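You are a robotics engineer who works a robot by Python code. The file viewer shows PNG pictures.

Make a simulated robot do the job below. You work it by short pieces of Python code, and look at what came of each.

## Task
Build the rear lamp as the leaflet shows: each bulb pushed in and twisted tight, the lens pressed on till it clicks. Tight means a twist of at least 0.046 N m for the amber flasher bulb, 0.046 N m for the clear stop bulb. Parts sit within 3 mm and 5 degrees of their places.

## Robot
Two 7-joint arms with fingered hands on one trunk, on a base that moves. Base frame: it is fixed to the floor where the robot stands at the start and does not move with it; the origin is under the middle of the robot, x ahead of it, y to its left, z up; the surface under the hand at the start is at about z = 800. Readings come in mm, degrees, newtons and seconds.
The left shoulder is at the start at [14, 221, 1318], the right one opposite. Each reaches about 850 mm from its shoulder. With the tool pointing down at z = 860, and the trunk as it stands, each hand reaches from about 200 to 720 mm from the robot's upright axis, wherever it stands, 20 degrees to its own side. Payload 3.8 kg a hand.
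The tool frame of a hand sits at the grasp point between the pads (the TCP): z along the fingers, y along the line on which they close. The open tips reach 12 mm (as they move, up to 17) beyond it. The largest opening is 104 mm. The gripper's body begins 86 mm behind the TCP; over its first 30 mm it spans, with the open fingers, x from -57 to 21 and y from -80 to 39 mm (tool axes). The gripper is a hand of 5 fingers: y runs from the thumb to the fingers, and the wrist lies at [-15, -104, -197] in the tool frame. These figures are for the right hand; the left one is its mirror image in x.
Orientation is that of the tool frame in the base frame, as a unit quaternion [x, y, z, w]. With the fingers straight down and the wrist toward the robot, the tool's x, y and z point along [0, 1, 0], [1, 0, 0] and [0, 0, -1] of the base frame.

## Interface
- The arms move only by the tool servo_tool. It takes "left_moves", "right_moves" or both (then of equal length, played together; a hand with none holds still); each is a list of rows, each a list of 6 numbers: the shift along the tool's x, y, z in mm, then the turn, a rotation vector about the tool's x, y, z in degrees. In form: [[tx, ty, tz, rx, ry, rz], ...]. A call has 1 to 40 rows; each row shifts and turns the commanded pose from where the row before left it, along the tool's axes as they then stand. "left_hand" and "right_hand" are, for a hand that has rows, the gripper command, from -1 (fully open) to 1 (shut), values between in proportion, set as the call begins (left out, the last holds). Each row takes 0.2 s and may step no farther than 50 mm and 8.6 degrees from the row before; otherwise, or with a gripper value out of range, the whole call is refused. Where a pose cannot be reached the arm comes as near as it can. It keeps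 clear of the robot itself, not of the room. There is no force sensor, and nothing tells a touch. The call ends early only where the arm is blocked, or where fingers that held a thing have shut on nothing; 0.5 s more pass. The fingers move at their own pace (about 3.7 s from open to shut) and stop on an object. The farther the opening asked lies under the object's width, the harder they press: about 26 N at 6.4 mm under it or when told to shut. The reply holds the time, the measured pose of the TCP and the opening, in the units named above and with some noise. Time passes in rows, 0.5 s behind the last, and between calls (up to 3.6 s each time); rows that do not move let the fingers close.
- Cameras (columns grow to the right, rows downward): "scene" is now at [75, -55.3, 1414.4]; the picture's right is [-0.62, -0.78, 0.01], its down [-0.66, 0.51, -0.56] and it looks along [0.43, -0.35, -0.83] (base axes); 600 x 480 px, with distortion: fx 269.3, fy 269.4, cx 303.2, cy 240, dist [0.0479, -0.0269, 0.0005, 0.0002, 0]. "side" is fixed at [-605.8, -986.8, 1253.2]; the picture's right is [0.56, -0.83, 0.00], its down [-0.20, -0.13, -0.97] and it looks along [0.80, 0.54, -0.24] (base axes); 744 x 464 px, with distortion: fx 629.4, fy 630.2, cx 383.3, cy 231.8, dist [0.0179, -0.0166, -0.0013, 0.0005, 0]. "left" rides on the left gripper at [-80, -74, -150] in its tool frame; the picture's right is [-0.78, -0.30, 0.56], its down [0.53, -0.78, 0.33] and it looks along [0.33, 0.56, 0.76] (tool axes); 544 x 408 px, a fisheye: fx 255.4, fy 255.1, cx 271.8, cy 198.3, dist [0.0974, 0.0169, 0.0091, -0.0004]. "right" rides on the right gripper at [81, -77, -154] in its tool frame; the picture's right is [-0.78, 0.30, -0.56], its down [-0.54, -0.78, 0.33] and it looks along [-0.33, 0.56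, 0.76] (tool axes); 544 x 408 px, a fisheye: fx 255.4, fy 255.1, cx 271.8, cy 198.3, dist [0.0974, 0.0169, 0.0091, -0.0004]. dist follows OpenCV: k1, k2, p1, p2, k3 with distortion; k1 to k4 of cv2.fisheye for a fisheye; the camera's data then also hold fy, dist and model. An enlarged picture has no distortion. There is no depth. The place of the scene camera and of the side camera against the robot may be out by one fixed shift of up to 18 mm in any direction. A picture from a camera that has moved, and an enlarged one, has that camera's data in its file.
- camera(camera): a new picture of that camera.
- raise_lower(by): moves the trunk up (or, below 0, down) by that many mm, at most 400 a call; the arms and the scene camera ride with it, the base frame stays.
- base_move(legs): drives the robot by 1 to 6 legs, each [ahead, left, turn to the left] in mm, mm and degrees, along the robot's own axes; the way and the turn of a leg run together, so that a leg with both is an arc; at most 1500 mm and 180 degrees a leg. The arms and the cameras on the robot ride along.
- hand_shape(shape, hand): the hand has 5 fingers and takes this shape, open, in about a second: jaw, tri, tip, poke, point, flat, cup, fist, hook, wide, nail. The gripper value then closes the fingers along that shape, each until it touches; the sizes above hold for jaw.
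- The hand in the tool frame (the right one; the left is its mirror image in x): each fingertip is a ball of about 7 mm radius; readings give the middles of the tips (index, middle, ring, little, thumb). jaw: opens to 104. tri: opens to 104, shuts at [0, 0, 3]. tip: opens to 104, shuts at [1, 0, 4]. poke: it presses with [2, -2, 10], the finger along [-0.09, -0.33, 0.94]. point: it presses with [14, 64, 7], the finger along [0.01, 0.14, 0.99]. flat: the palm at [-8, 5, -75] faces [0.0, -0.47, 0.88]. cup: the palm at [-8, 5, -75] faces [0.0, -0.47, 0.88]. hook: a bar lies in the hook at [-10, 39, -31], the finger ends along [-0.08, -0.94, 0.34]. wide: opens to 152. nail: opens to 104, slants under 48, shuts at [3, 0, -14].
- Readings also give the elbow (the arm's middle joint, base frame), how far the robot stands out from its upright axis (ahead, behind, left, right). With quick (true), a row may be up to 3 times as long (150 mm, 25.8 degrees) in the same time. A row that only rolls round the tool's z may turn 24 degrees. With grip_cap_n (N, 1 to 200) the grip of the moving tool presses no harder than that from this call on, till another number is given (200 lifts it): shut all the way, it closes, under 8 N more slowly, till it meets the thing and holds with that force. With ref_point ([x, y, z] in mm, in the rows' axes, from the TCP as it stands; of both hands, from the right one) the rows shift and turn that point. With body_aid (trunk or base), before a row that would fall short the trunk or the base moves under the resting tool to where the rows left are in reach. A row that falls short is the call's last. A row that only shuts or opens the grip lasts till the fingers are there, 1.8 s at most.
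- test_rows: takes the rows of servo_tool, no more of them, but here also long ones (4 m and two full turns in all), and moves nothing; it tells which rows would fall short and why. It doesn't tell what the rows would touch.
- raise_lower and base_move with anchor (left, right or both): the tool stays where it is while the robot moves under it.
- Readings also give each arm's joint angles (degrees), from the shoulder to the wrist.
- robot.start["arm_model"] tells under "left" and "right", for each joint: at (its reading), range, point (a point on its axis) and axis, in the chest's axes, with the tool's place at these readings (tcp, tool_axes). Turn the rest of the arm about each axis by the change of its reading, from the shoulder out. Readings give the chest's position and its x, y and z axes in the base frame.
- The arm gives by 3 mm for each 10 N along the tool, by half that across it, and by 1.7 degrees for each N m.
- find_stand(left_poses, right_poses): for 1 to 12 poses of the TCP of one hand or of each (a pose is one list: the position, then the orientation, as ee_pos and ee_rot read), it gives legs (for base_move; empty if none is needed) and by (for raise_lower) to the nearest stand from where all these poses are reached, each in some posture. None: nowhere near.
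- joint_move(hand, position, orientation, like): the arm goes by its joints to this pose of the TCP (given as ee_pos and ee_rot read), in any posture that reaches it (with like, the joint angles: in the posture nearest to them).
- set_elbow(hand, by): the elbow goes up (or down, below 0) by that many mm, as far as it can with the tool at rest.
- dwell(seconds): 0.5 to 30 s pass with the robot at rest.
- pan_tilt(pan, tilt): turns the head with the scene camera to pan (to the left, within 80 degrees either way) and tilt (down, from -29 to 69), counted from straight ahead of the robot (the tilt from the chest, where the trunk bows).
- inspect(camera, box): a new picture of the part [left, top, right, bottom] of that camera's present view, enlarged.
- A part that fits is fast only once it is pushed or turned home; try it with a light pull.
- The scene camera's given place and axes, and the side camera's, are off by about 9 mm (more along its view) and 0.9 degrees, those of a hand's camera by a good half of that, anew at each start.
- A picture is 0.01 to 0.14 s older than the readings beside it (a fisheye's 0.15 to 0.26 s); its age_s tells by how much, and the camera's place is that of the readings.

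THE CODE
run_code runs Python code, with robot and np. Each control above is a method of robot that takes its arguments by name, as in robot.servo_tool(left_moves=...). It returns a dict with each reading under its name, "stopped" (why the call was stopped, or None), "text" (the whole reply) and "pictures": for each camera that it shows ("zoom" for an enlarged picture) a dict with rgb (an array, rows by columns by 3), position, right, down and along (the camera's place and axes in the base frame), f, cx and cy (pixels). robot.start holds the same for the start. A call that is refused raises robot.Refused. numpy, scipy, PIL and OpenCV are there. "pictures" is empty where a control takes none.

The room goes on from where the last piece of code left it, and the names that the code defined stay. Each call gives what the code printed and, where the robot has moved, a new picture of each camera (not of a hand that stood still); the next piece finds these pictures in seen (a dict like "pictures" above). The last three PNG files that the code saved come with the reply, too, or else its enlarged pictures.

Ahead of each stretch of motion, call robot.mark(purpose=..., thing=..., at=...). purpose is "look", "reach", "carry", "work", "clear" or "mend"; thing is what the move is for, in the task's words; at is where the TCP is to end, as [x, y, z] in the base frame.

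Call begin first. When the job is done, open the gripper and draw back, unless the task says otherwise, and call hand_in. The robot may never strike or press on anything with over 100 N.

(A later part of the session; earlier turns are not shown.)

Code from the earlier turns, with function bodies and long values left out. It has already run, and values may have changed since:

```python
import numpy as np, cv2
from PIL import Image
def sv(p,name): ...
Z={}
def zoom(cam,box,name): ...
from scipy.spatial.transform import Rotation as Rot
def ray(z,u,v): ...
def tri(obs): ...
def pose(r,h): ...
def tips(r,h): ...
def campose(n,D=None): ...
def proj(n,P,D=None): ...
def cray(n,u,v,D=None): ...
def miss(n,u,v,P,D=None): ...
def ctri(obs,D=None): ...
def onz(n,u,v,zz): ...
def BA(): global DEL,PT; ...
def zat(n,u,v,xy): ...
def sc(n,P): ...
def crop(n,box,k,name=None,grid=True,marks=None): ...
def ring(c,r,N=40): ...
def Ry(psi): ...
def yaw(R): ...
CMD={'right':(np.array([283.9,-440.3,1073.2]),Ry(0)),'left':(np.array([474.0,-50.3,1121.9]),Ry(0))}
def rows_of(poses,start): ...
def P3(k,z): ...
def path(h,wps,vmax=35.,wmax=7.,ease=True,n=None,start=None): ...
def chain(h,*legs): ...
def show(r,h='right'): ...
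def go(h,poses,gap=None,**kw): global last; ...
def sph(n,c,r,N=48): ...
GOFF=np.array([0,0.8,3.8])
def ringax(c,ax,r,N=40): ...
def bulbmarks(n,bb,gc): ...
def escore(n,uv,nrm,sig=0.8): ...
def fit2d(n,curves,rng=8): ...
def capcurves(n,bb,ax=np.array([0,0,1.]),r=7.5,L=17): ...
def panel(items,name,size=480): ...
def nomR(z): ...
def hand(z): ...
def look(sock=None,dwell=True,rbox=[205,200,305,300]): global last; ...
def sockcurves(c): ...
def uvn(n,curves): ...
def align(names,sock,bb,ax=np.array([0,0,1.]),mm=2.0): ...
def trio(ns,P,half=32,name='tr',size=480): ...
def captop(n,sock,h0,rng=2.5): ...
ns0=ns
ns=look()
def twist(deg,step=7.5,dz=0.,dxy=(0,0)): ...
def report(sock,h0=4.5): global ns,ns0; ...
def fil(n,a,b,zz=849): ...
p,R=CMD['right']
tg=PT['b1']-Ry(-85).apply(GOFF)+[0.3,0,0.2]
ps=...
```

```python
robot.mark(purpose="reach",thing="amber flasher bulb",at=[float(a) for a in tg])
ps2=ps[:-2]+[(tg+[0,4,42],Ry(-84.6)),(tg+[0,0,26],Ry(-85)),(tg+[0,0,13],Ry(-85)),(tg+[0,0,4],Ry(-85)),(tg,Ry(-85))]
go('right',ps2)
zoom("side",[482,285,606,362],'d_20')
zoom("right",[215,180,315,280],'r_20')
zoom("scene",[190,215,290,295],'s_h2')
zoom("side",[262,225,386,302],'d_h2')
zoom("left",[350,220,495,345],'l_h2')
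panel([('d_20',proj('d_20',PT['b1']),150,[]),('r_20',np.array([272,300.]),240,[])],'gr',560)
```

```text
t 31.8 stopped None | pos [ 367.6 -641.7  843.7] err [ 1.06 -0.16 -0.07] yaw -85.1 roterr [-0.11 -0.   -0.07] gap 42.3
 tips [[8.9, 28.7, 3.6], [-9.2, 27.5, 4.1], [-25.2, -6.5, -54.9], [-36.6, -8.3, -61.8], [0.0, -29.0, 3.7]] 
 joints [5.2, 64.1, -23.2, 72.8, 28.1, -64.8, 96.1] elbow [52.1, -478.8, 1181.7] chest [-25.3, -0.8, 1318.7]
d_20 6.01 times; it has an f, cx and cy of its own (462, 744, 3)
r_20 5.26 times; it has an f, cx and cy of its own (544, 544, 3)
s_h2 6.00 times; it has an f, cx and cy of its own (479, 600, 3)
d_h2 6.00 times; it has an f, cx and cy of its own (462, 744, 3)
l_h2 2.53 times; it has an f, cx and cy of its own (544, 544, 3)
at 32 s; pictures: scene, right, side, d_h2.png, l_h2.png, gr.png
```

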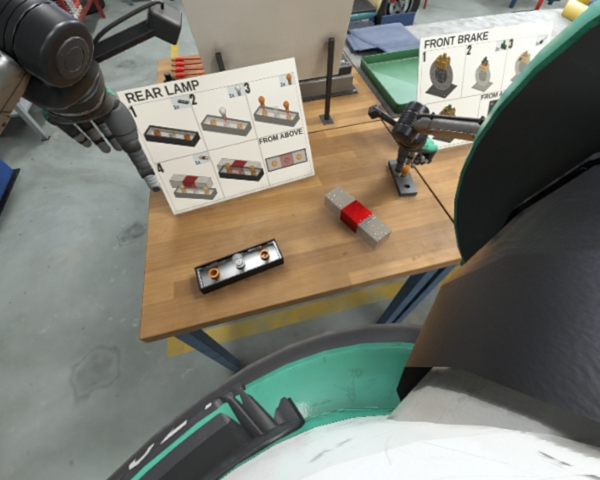

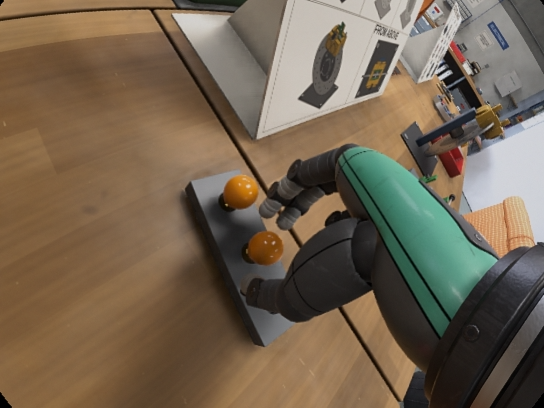

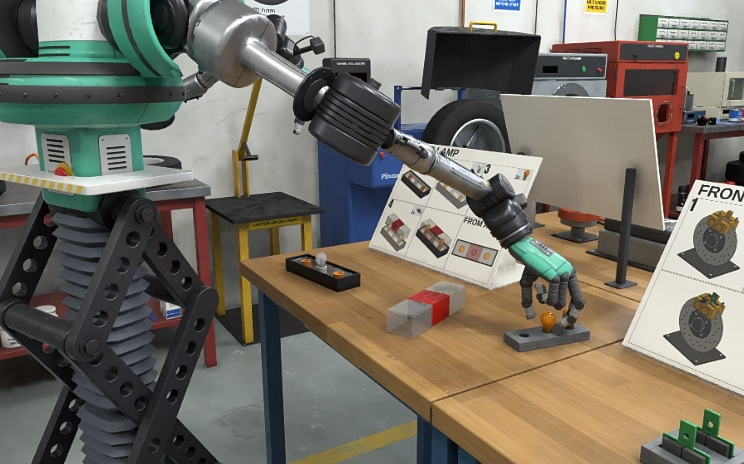

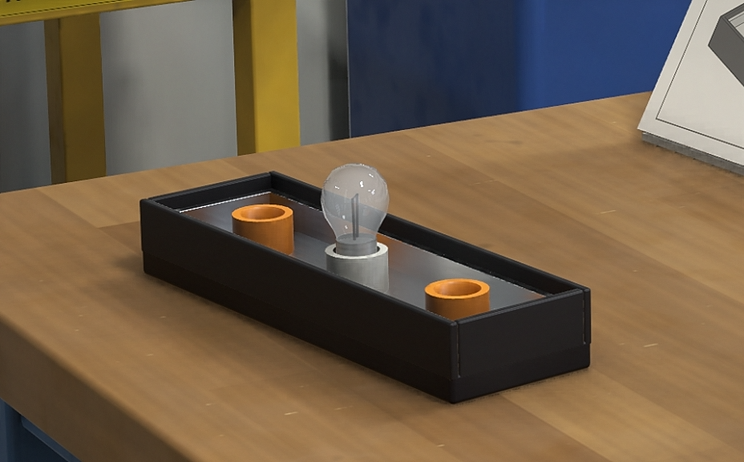

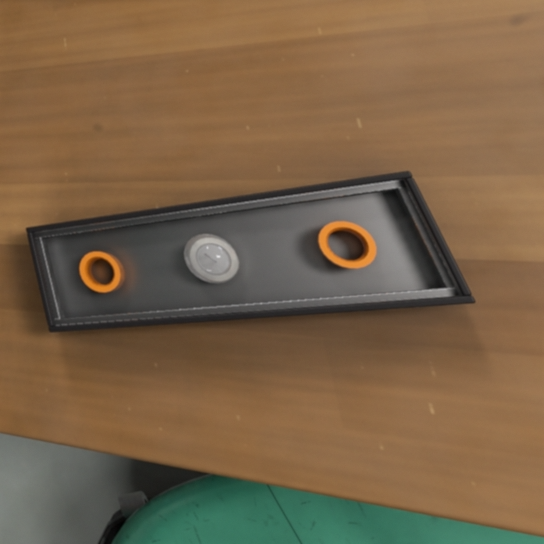

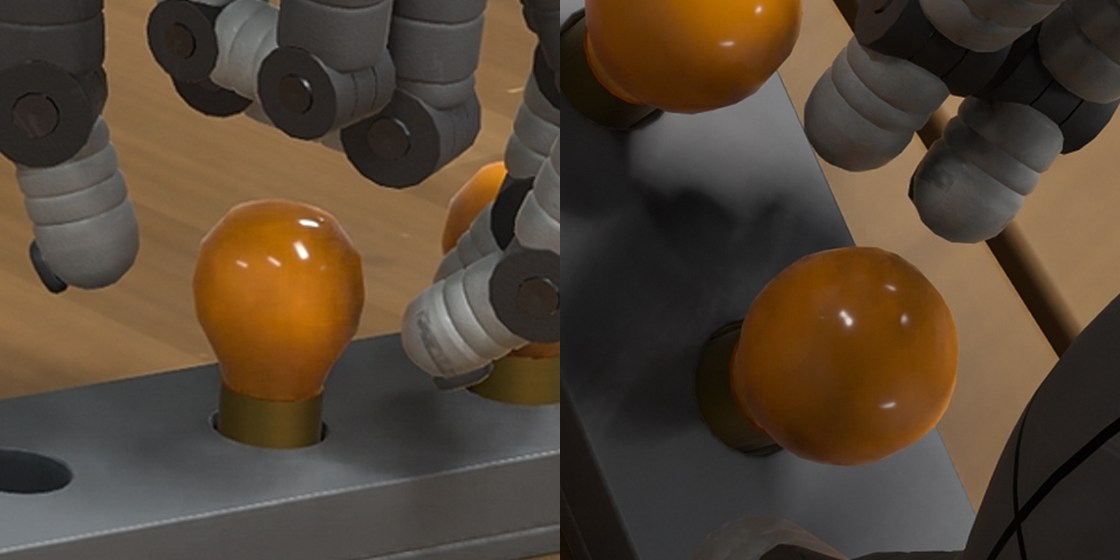

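```python
go('right',[CMD['right']],gap=0,grip_cap_n=10)
def refit(k,names,guess,rng=2.5):
    o=[]
    for n in names:
        a,ua=fit2d(n,sockcurves(guess),rng/sc(n,guess));o.append((n,*(proj(n,guess)+a)))
    q,e=ctri(o);print(k,q,e);return q
gA=onz('l_h2',100,272,827.3);gB=onz('l_h2',347,245,827.3);print(gA,gB)
H={}
H['A']=refit('A',['s_h2','d_h2','l_h2'],gA);H['B']=refit('B',['s_h2','d_h2','l_h2'],gB)
d=H['A']-H['B'];print(np.degrees(np.arctan2(d[1],d[0])),np.linalg.norm(d),(H['A']+H['B'])/2)
zoom("side",[482,285,606,362],'d_21')
zoom("right",[215,180,315,280],'r_21')
panel([('d_21',proj('d_21',PT['b1']),150,[]),('r_21',np.array([272,300.]),240,[])],'gr',560)
```

```text
t 33.7 stopped None | pos [ 367.5 -641.8  844. ] err [ 0.96 -0.26  0.23] yaw -85.1 roterr [-0.11 -0.   -0.07] gap 18.5
 tips [[8.6, 13.9, 4.9], [-9.0, 16.6, 4.1], [-24.8, -7.1, -58.8], [-35.6, -8.5, -65.4], [0.6, -17.9, 3.0]] 
 joints [5.1, 64.2, -23.2, 72.9, 28.1, -64.8, 96.2] elbow [53.4, -482.0, 1184.3] chest [-25.4, -0.8, 1318.7]
[427.77 -50.15 827.3 ] [ 395.88 -169.77  827.3 ]
A [428.47 -49.96 827.1 ] [0.2, 0.2, 0.0]
B [ 396.3  -169.92  827.04] [0.1, 0.2, 0.1]
74.98638461069625 124.19852583074758 [ 412.38 -109.94  827.07]
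d_21 6.01 times; it has an f, cx and cy of its own (462, 744, 3)
r_21 5.26 times; it has an f, cx and cy of its own (544, 544, 3)
at 34 s; pictures: scene, right, side, d_21.png, r_21.png, gr.png
```

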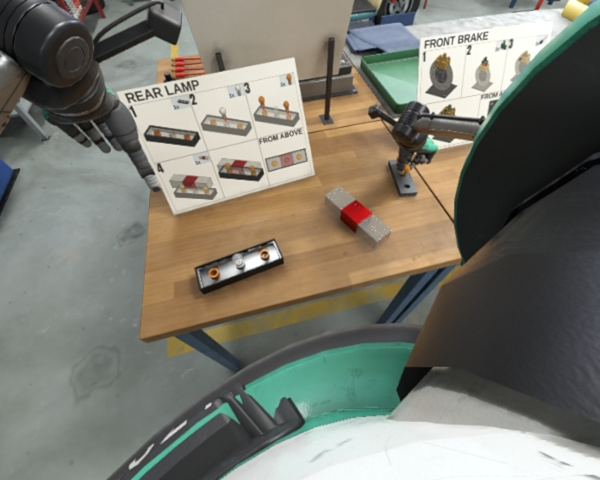

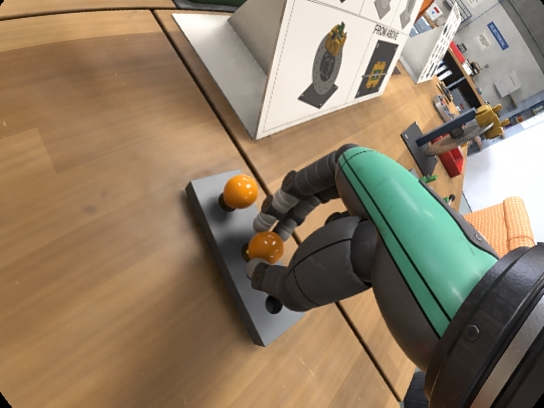

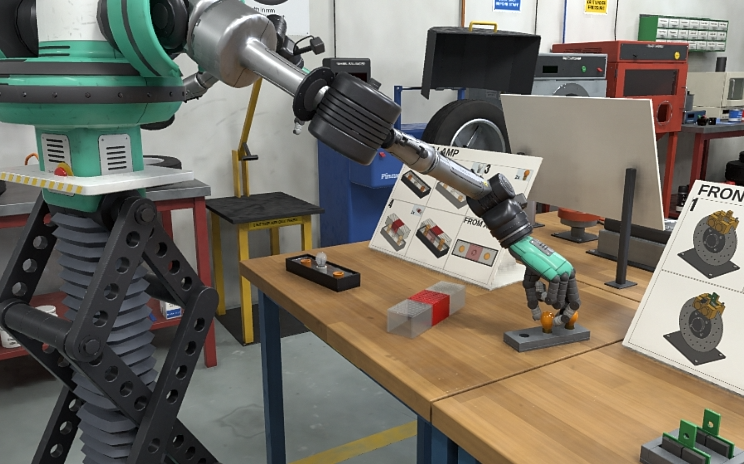

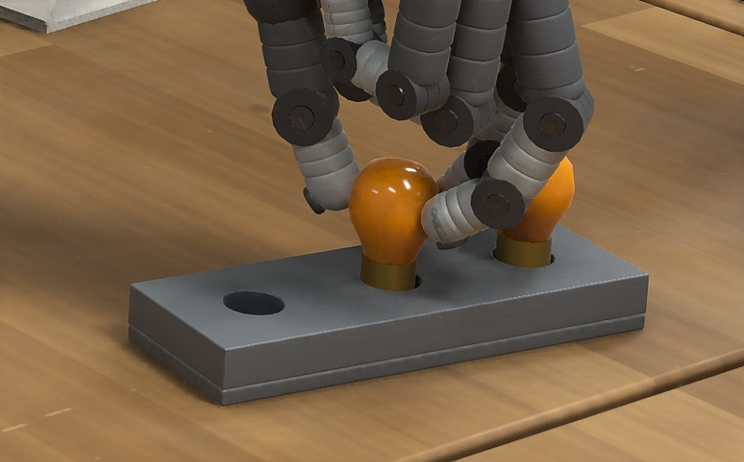

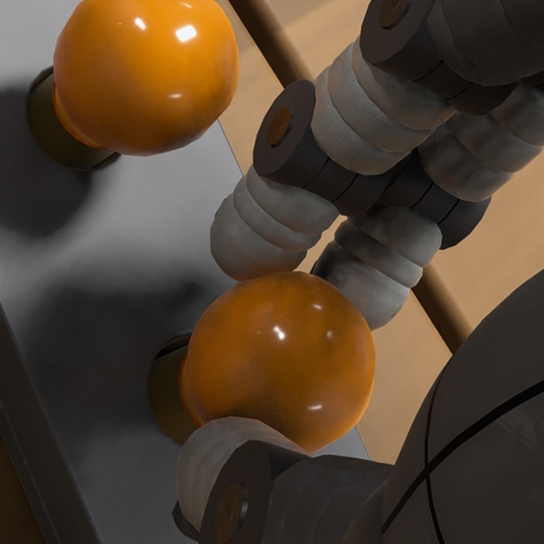

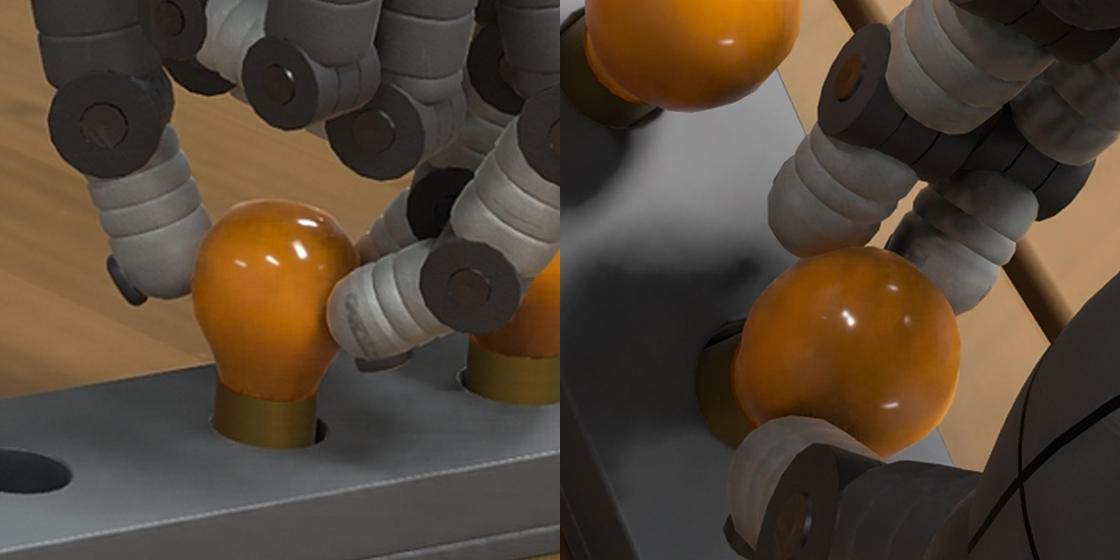

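```python
H['A'][2]=H['B'][2]=827.2;H['M']=(H['A']+H['B'])/2
PT0=dict(PT);PT.update(H)
psi=75
tg=PT['A']+[-2.6,-1.5,38.8+6]
robot.mark(purpose="carry",thing="amber flasher bulb",at=[float(a) for a in tg+[0,0,-19]])
p=CMD['right'][0]
up=[(p+[0,0,dz],Ry(-85)) for dz in (4,12,26)]
mid=path('right',[(p+[0,14,62],Ry(-80)),([385,-380,925],Ry(-5)),(tg+[-12,-65,50],Ry(psi-13)),(tg+[-2,-14,40],Ry(psi-3))],vmax=40,wmax=8,start=up[-1],ease=False)
ps=up+mid+[(tg+[0,-2,22],Ry(psi-.5)),(tg+[0,0,7],Ry(psi)),(tg,Ry(psi))]
seq=[(tg+[0,0,-24],Ry(a)) for a in (psi,40,0,-20,-40)]
t=robot.test_rows(right_moves=rows_of(ps+seq,CMD['right']))['text'];print(len(ps),t)
if t.startswith('every row'):
    go('right',ps)
    ns=look()
    off=align(ns,PT['A'],PT['A']+[0,0,6.5],mm=2.4)
```

```text
27 every row is in reach
right fingertips at the last pose, as now bent (base frame): [[442.0, -55.0, 845.0], [432.0, -69.0, 845.0], [404.0, -67.0, 908.0], [397.0, -74.0, 914.0], [412.0, -40.0, 846.0]]
t 39.6 stopped None | pos [426.6 -51.4 871.4] err [ 0.73  0.06 -0.6 ] yaw 74.9 roterr [ 0.24  0.08 -0.06] gap 16.5
 tips [[9.4, 13.7, 4.2], [-9.0, 16.6, 4.1], [-24.8, -4.3, -65.0], [-37.1, -6.2, -71.2], [0.0, -16.7, 3.1]] 
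 joints [30.5, 33.3, -51.6, 91.6, 66.3, -57.2, -40.2] elbow [158.0, -361.9, 1106.4] chest [-27.1, -0.2, 1318.6]
['d_20', 'r_20', 's_20'] hand by camera [427.46 -53.41 872.07] minus cmd [ 1.59 -1.95  0.07] [ 0.3   0.06 -0.1 ]
d_20 socket shift mm [-0.17  0.21]
r_20 socket shift mm [0.51 1.57]
s_20 socket shift mm [ 0.06 -0.14]
foot rel. socket [ 1.  -2.4  5.7] search offset [ 1.  -2.4 -0.8]
at 40 s; pictures: scene, right, side, al.png
```

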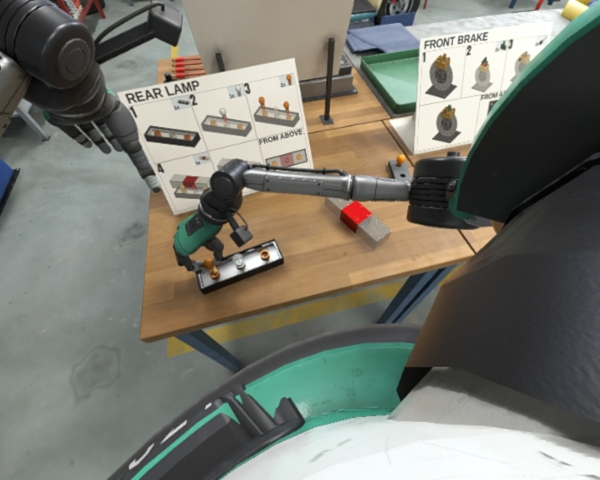

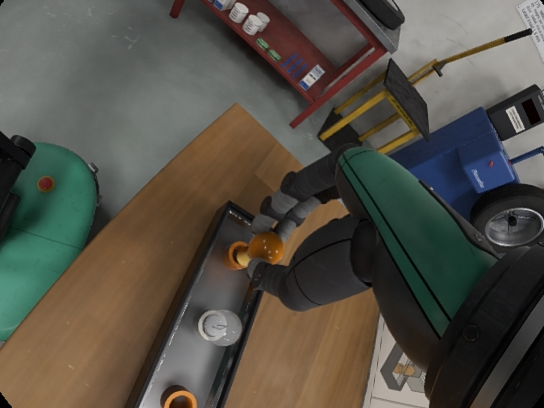

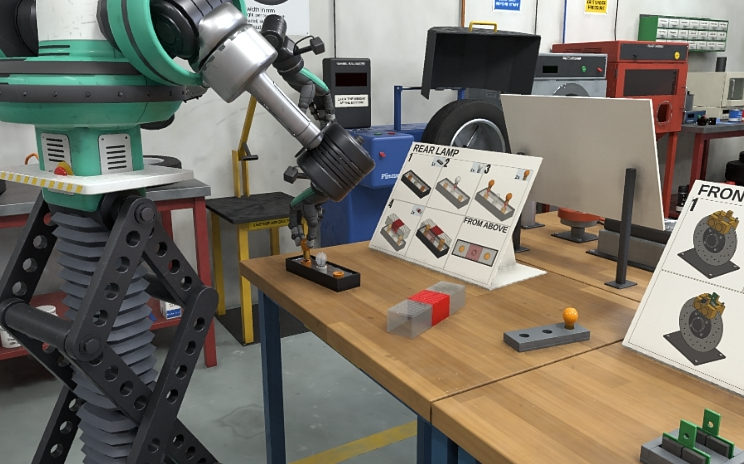

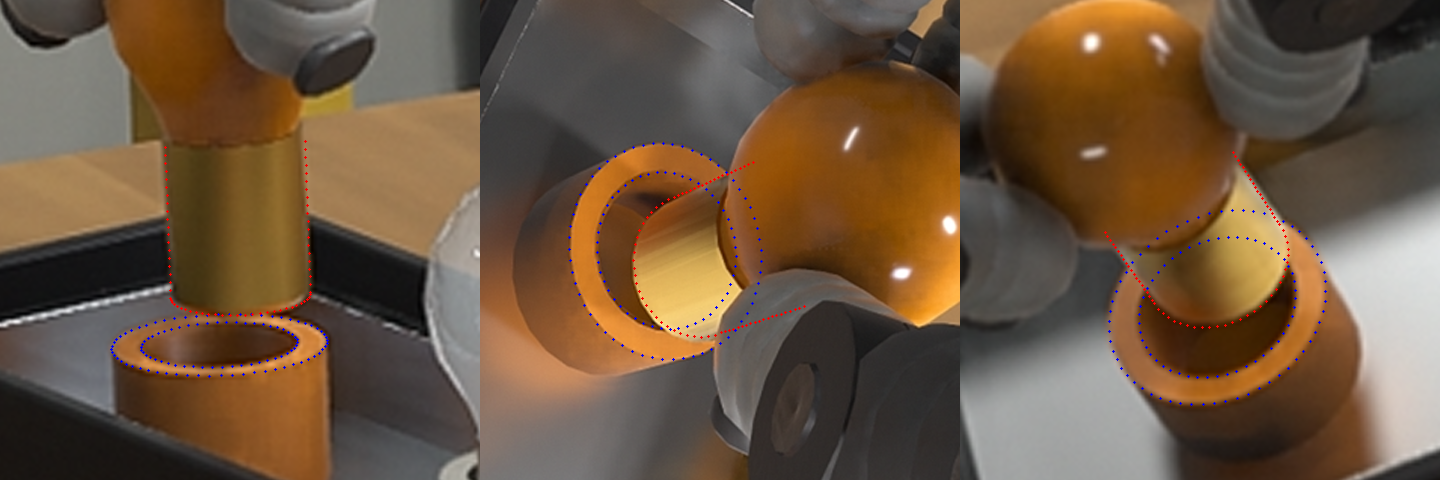

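```python
def glass(names,sock,c0,mm=2.0,name='gl'):
    g=np.arange(-mm,mm+.01,0.2);G=np.stack(np.meshgrid(g,g,[0.]),-1).reshape(-1,3);tot=np.zeros(len(G));dat=[]
    for n in names:
        s=sc(n,sock);a,ua=fit2d(n,sockcurves(sock),(3 if n[0]=='r' else 1.6)/s)
        o,Rc=campose(n);dw=Rc[:,:2]@(a*s)
        U,Nn=uvn(n,[sph(n,c0+dw,12.4,70)]);sh=proj(n,c0+G)-proj(n,c0)
        tot+=escore(n,U[None]+sh[:,None],Nn[None]).mean(1);dat.append((n,s,ua,U,sh))
    i=tot.argmax();q=c0+G[i]
    panel([(n,proj(n,q-[0,0,12]),32/s,[(ua,(0,0,255)),(U+sh[i],(0,255,255))]) for n,s,ua,U,sh in dat],name)
    print('glass rel. socket',q-sock,'search offset',G[i]);return q-sock
off=align(ns,PT['A'],PT['A']+off,mm=1.4)
g=glass(ns,PT['A'],PT['A']+off+[0,0,34],mm=2.6)
```

```text
d_20 socket shift mm [-0.17  0.21]
r_20 socket shift mm [0.51 1.57]
s_20 socket shift mm [ 0.06 -0.14]
foot rel. socket [ 0.8 -2.8  5.9] search offset [-0.2 -0.4  0.2]
glass rel. socket [ 0.8 -1.4 39.9] search offset [0.  1.4 0. ]
at 40 s; pictures: al.png, gl.png
```

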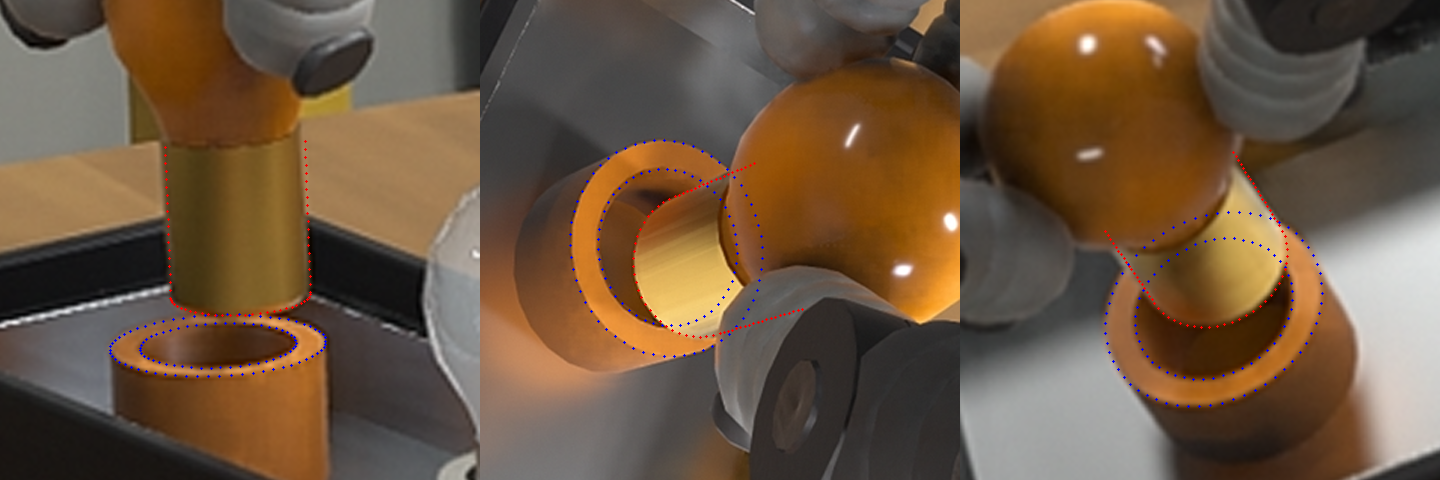

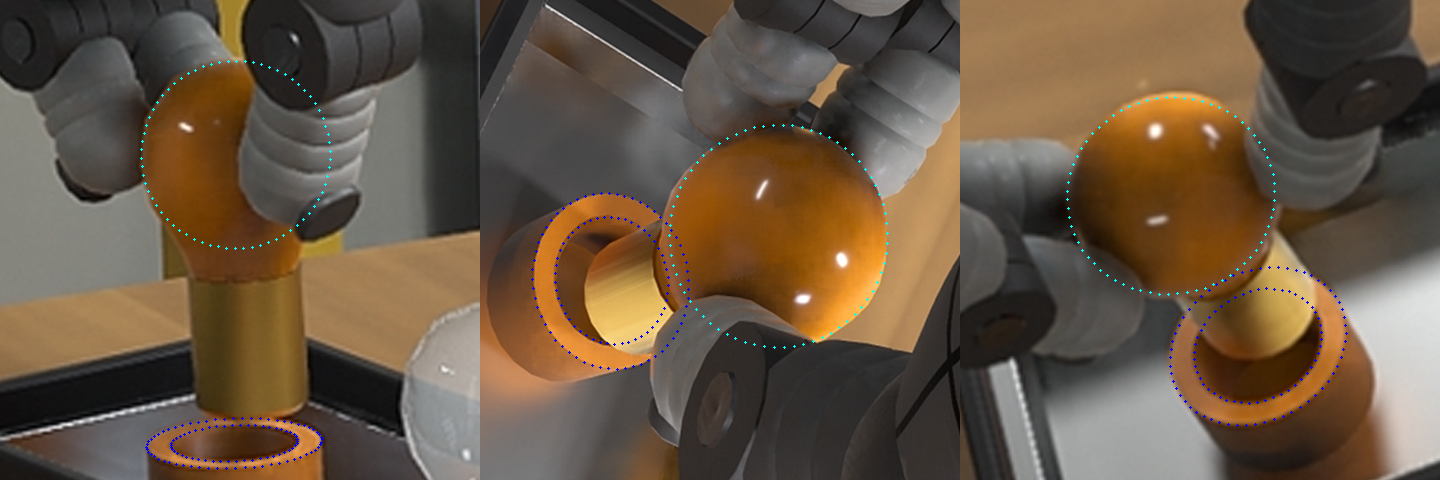

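```python
def centre(sock,off,g,h=2.3,gain=0.85):
    p,R=CMD['right'];ax=(g-off)/np.linalg.norm(g-off);rv=np.cross(ax,[0,0,1.])*gain;out=[]
    for fx,fz in ((.75,.5),(1,1)):
        T=Rot.from_rotvec(rv*fx);foot=sock+np.array([off[0]*(1-fx),off[1]*(1-fx),off[2]+(h-off[2])*fz])
        out.append((foot+T.apply(p-(sock+off)),T*R))
    return out
go('right',centre(PT['A'],off,g))
ns=look()
off=align(ns,PT['A'],PT['A']+[0,0,2.5],mm=1.4)
g=glass(ns,PT['A'],PT['A']+off+[0,0,34],mm=2)
```

```text
t 40.7 stopped None | pos [423.8 -51.8 868.3] err [-1.27 -1.78 -0.12] yaw 74.9 roterr [-0.24  0.23 -0.06] gap 16.5
 tips [[9.4, 13.7, 4.2], [-9.0, 16.6, 4.1], [-24.8, -4.3, -65.0], [-37.1, -6.2, -71.2], [0.0, -16.7, 3.1]] 
 joints [29.7, 33.3, -50.9, 91.0, 68.1, -56.0, -42.0] elbow [154.3, -361.7, 1102.5] chest [-27.3, -0.4, 1318.6]
['d_21', 'r_21', 's_21'] hand by camera [426.84 -51.83 869.13] minus cmd [ 1.77 -1.81  0.71] [-0.1   0.16 -0.15]
d_21 socket shift mm [-0.27  0.21]
r_21 socket shift mm [0.42 1.47]
s_21 socket shift mm [ 0.06 -0.04]
foot rel. socket [ 0.2 -0.4  3.1] search offset [ 0.2 -0.4  0.6]
glass rel. socket [ 0.2 -0.2 37.1] search offset [-0.   0.2  0. ]
at 41 s; pictures: scene, right, side, al.png, gl.png
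```

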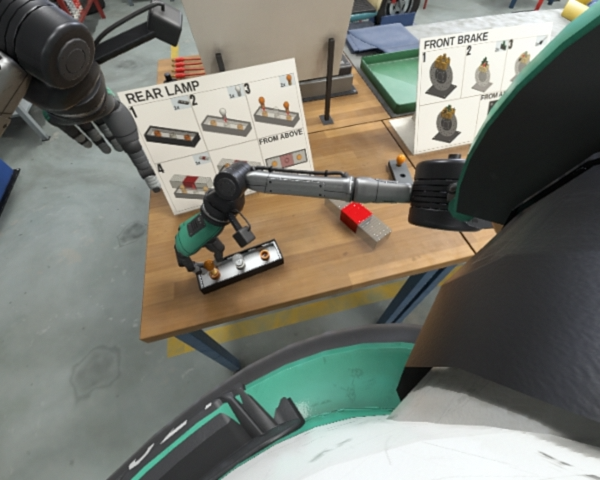

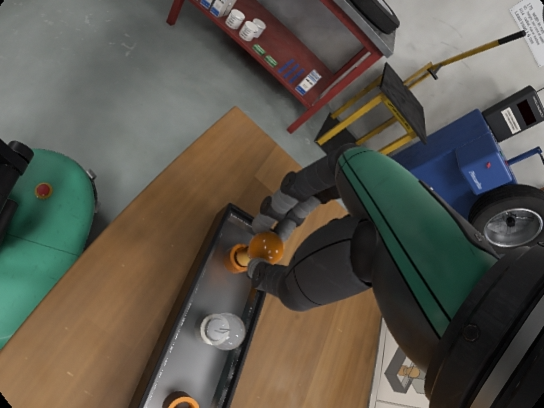

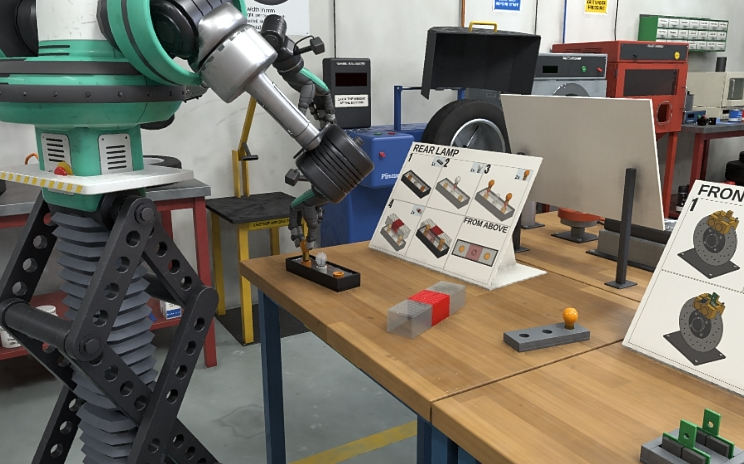

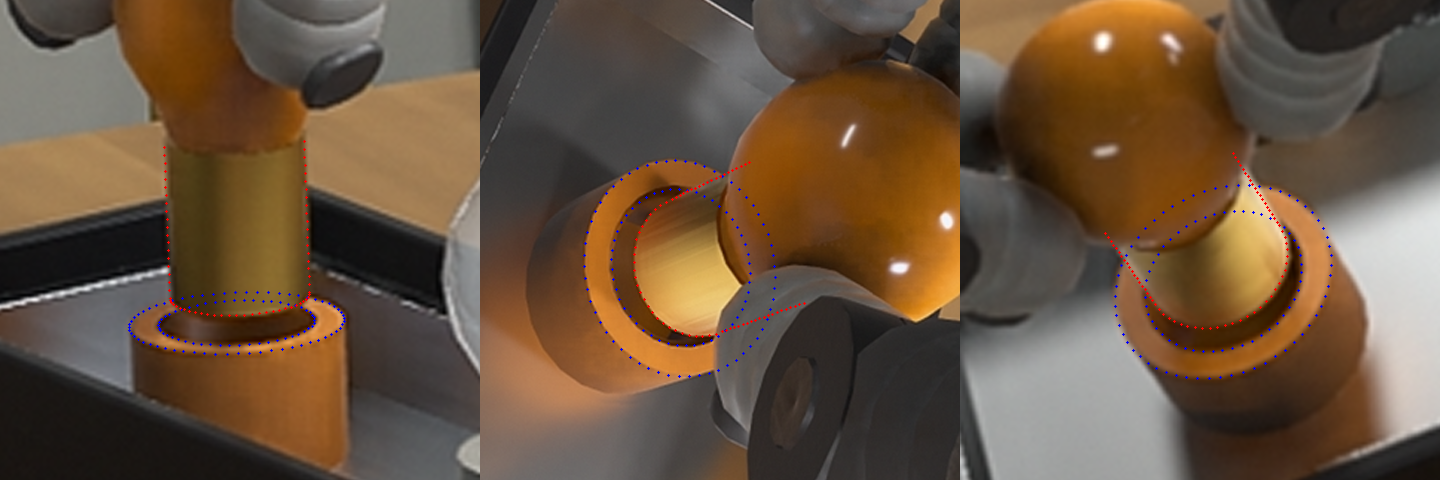

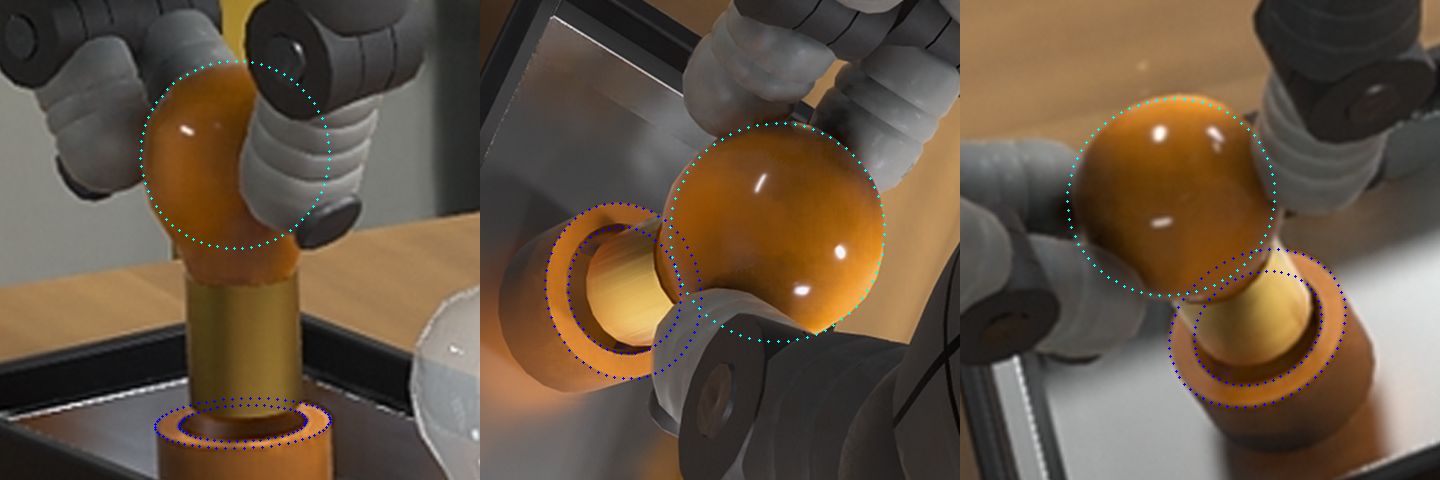

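```python
p,R=CMD['right'];p=p+[-0.1,0.35,0]
robot.mark(purpose="work",thing="amber flasher bulb",at=[float(a) for a in p+[0,0,-20]])
go('right',[(p+[0,0,-dz],R) for dz in (3,7.5,12,15.5,18,20)])
def report(sock,h0=4.5):
    global ns,ns0
    ns0=ns;ns=look()
    print('cap top',captop(ns[0],sock,h0))
    for k in 'AMB': print(k,[fit2d(n,sockcurves(PT[k]),4/sc(n,PT[k]))[0]*sc(n,PT[k]) for n in (ns[0],ns[2])])
    trio(ns,sock+[0,0,14])
    Image.fromarray(np.hstack([Z[ns0[1]]['rgb'],Z[ns[1]]['rgb']])).save('cmp.png')
report(PT['A'],5.4)
```

```text
t 42.9 stopped None | pos [424.  -51.6 851.1] err [-0.97 -1.93  2.68] yaw 74.9 roterr [-0.25  0.12 -0.06] gap 16.8
 tips [[8.9, 13.7, 4.0], [-9.4, 15.1, 2.8], [-24.8, -4.3, -65.0], [-37.1, -6.2, -71.2], [0.3, -18.4, 3.1]] 
 joints [29.1, 32.0, -51.4, 88.1, 68.1, -54.3, -44.2] elbow [151.5, -355.8, 1097.4] chest [-27.1, 0.5, 1318.2]
['d_22', 'r_22', 's_22'] hand by camera [426.54 -51.11 851.31] minus cmd [ 1.57 -1.44  2.88] [-0.07 -0.04 -0.12]
cap top (np.float64(5.4), np.float64(0.1))
A [array([-0.  ,  0.28]), array([ 0.58, -0.  ])]
M [array([-0.04,  0.24]), array([ 0.47, -0.12])]
B [array([0.01, 0.27]), array([ 0.46, -0.25])]
at 43 s; pictures: scene, right, side, tr.png, cmp.png
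```

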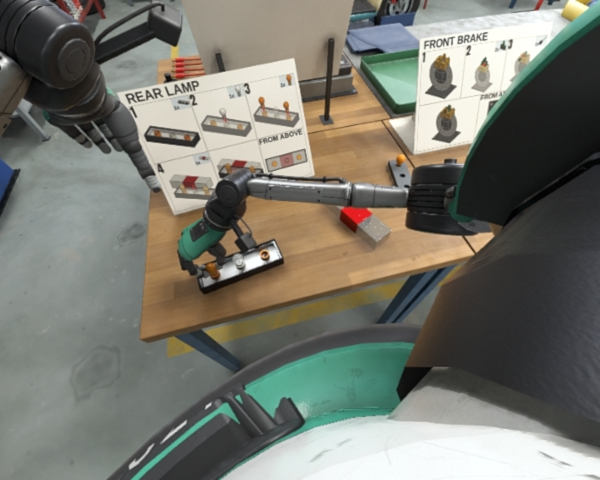

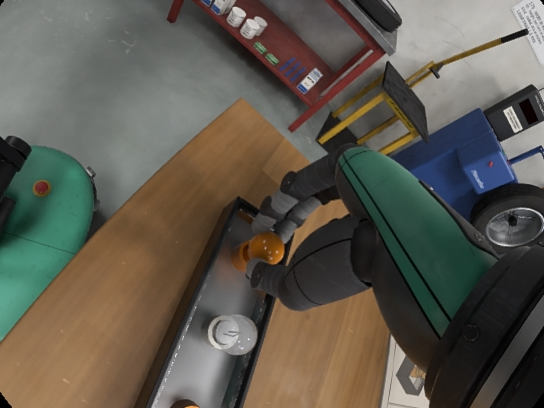

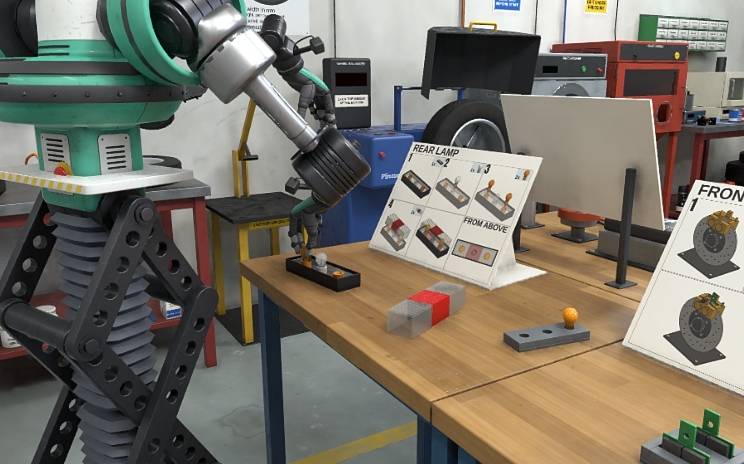

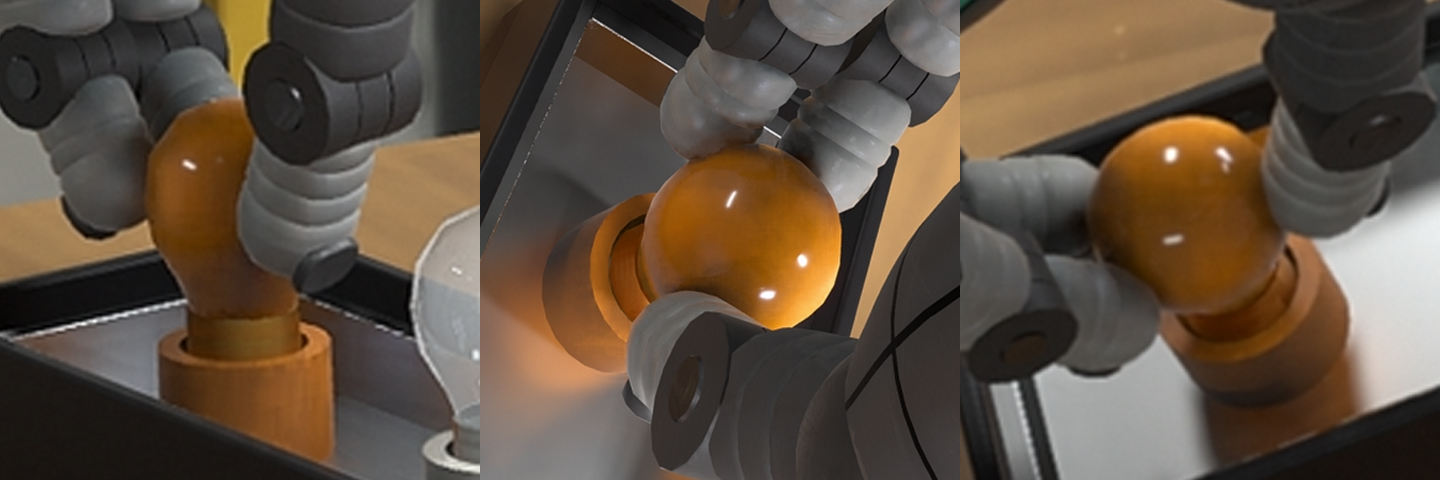

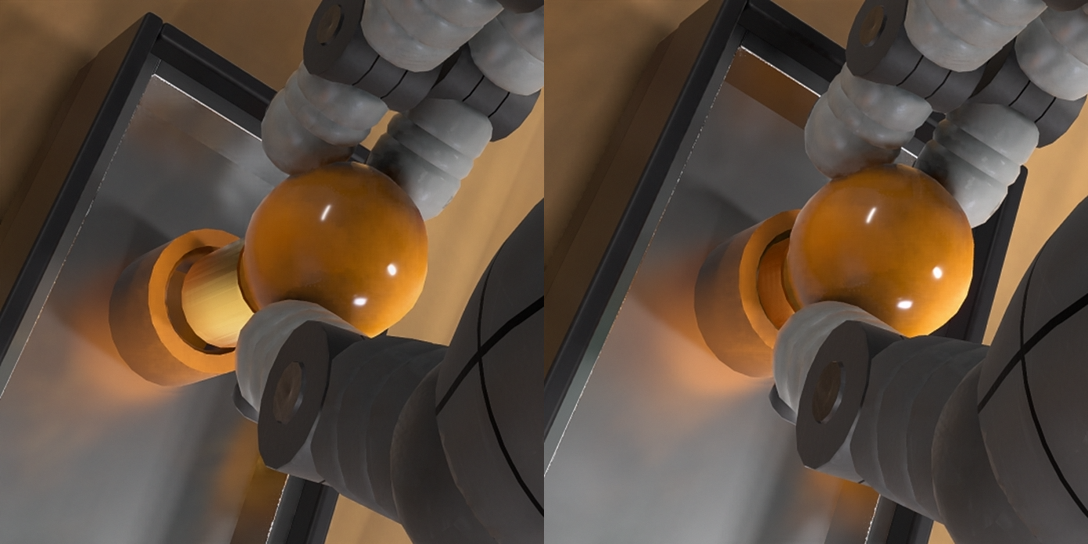

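```python
AX=np.array([-2.2,-0.5,0])
def twistseq(angles,dz=0.):
    p,R=CMD['right'];c=p+R.apply(AX);out=[]
    for a in angles:
        Q=Rot.from_euler('z',-a,degrees=True)*R;out.append((c-Q.apply(AX)+[0,0,dz*a/angles[-1]],Q))
    return out
ANG=[5,13,21.5,30,38.5,47,55.5,64,72.5,81,89,95,100]
ps=twistseq(ANG,dz=-0.8)
t=robot.test_rows(right_moves=rows_of(ps+twistseq([108,116]),CMD['right']))['text'];print(t)
if t.startswith('every row'):
    go('right',ps);report(PT['A'])
```

```text
every row is in reach
right fingertips at the last pose, as now bent (base frame): [[444.0, -52.0, 845.0], [434.0, -67.0, 846.0], [407.0, -65.0, 913.0], [397.0, -73.0, 919.0], [416.0, -38.0, 845.0]]
t 46.4 stopped None | pos [428.3 -48.1 851.4] err [-0.05  0.84  3.78] yaw -24.8 roterr [ 0.33 -0.35  0.26] gap 16.8
 tips [[8.8, 12.1, 4.8], [-8.8, 15.4, 3.4], [-24.8, -4.3, -65.0], [-37.1, -6.2, -71.2], [-2.9, -16.8, 2.3]] 
 joints [11.6, 10.4, -46.1, 96.4, -21.7, -82.8, 72.2] elbow [87.7, -250.3, 1034.8] chest [-27.0, 1.0, 1317.8]
['d_23', 'r_23', 's_23'] hand by camera [428.76 -48.37 850.86] minus cmd [0.41 0.57 3.24] [ 0.39 -0.38  0.11]
cap top (np.float64(4.3), np.float64(-0.3))
A [array([0.09, 0.28]), array([ 1.26, -3.71])]
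M [array([-0.04,  0.33]), array([ 0.57, -0.32])]
B [array([0.01, 0.27]), array([ 0.46, -0.25])]
at 47 s; pictures: scene, right, side, tr.png, cmp.png
```

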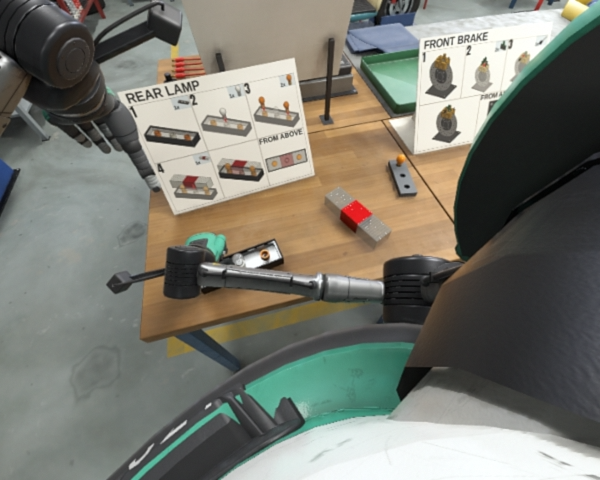

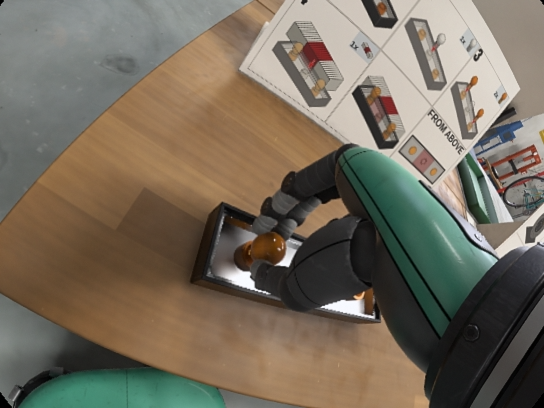

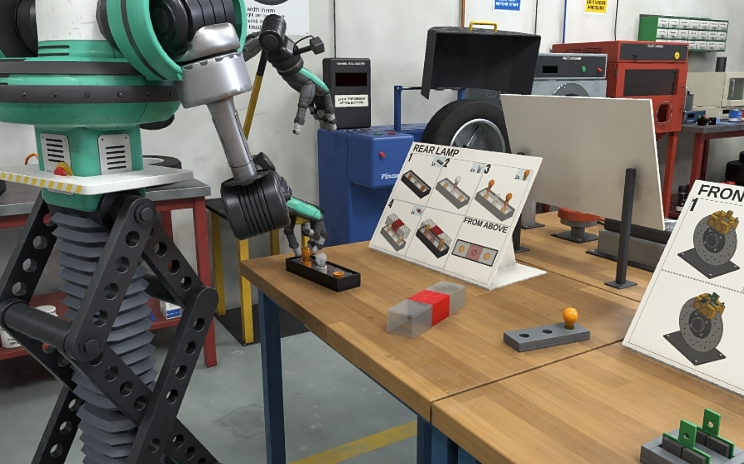

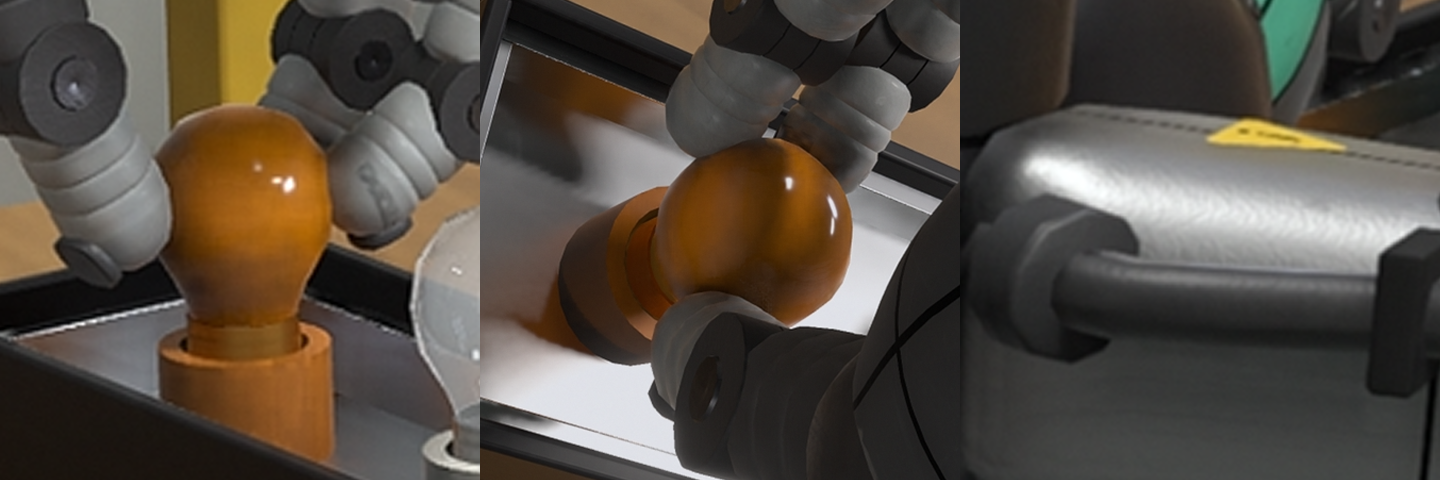

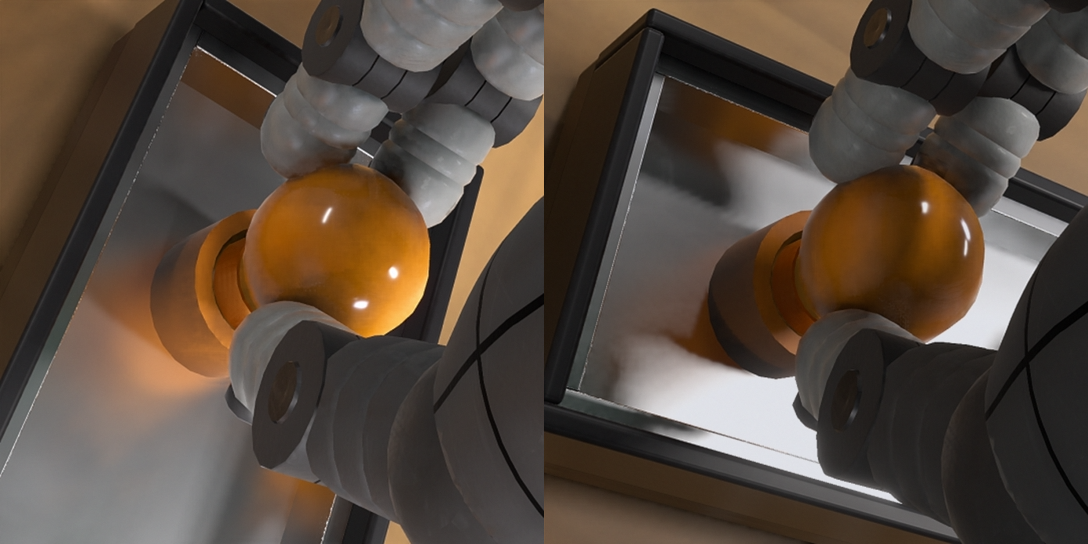

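```python
go('right',twistseq([4,7]));report(PT['A'])
```

```text
t 47.5 stopped None | pos [428.6 -49.2 850.2] err [ 0.04 -0.08  2.58] yaw -31.3 roterr [ 0.21 -0.25  0.67] gap 18.5
 tips [[8.0, 12.7, 3.4], [-8.6, 16.0, 3.0], [-24.8, -4.3, -65.0], [-37.1, -6.2, -71.2], [1.0, -16.8, 3.0]] 
 joints [13.9, 9.3, -48.1, 93.9, -22.2, -87.4, 79.0] elbow [98.4, -247.1, 1037.8] chest [-25.8, 0.3, 1319.0]
['d_24', 'r_24', 's_24'] hand by camera [428.76 -48.49 850.75] minus cmd [0.21 0.63 3.13] [ 0.02 -0.17  0.24]
cap top (np.float64(4.4), np.float64(-0.1))
A [array([-0.1 ,  0.57]), array([2.14, 3.99])]
M [array([-2.16,  1.07]), array([2.06, 1.96])]
B [array([-4.  ,  1.61]), array([2.79, 3.9 ])]
at 48 s; pictures: scene, right, side, tr.png, cmp.png
```

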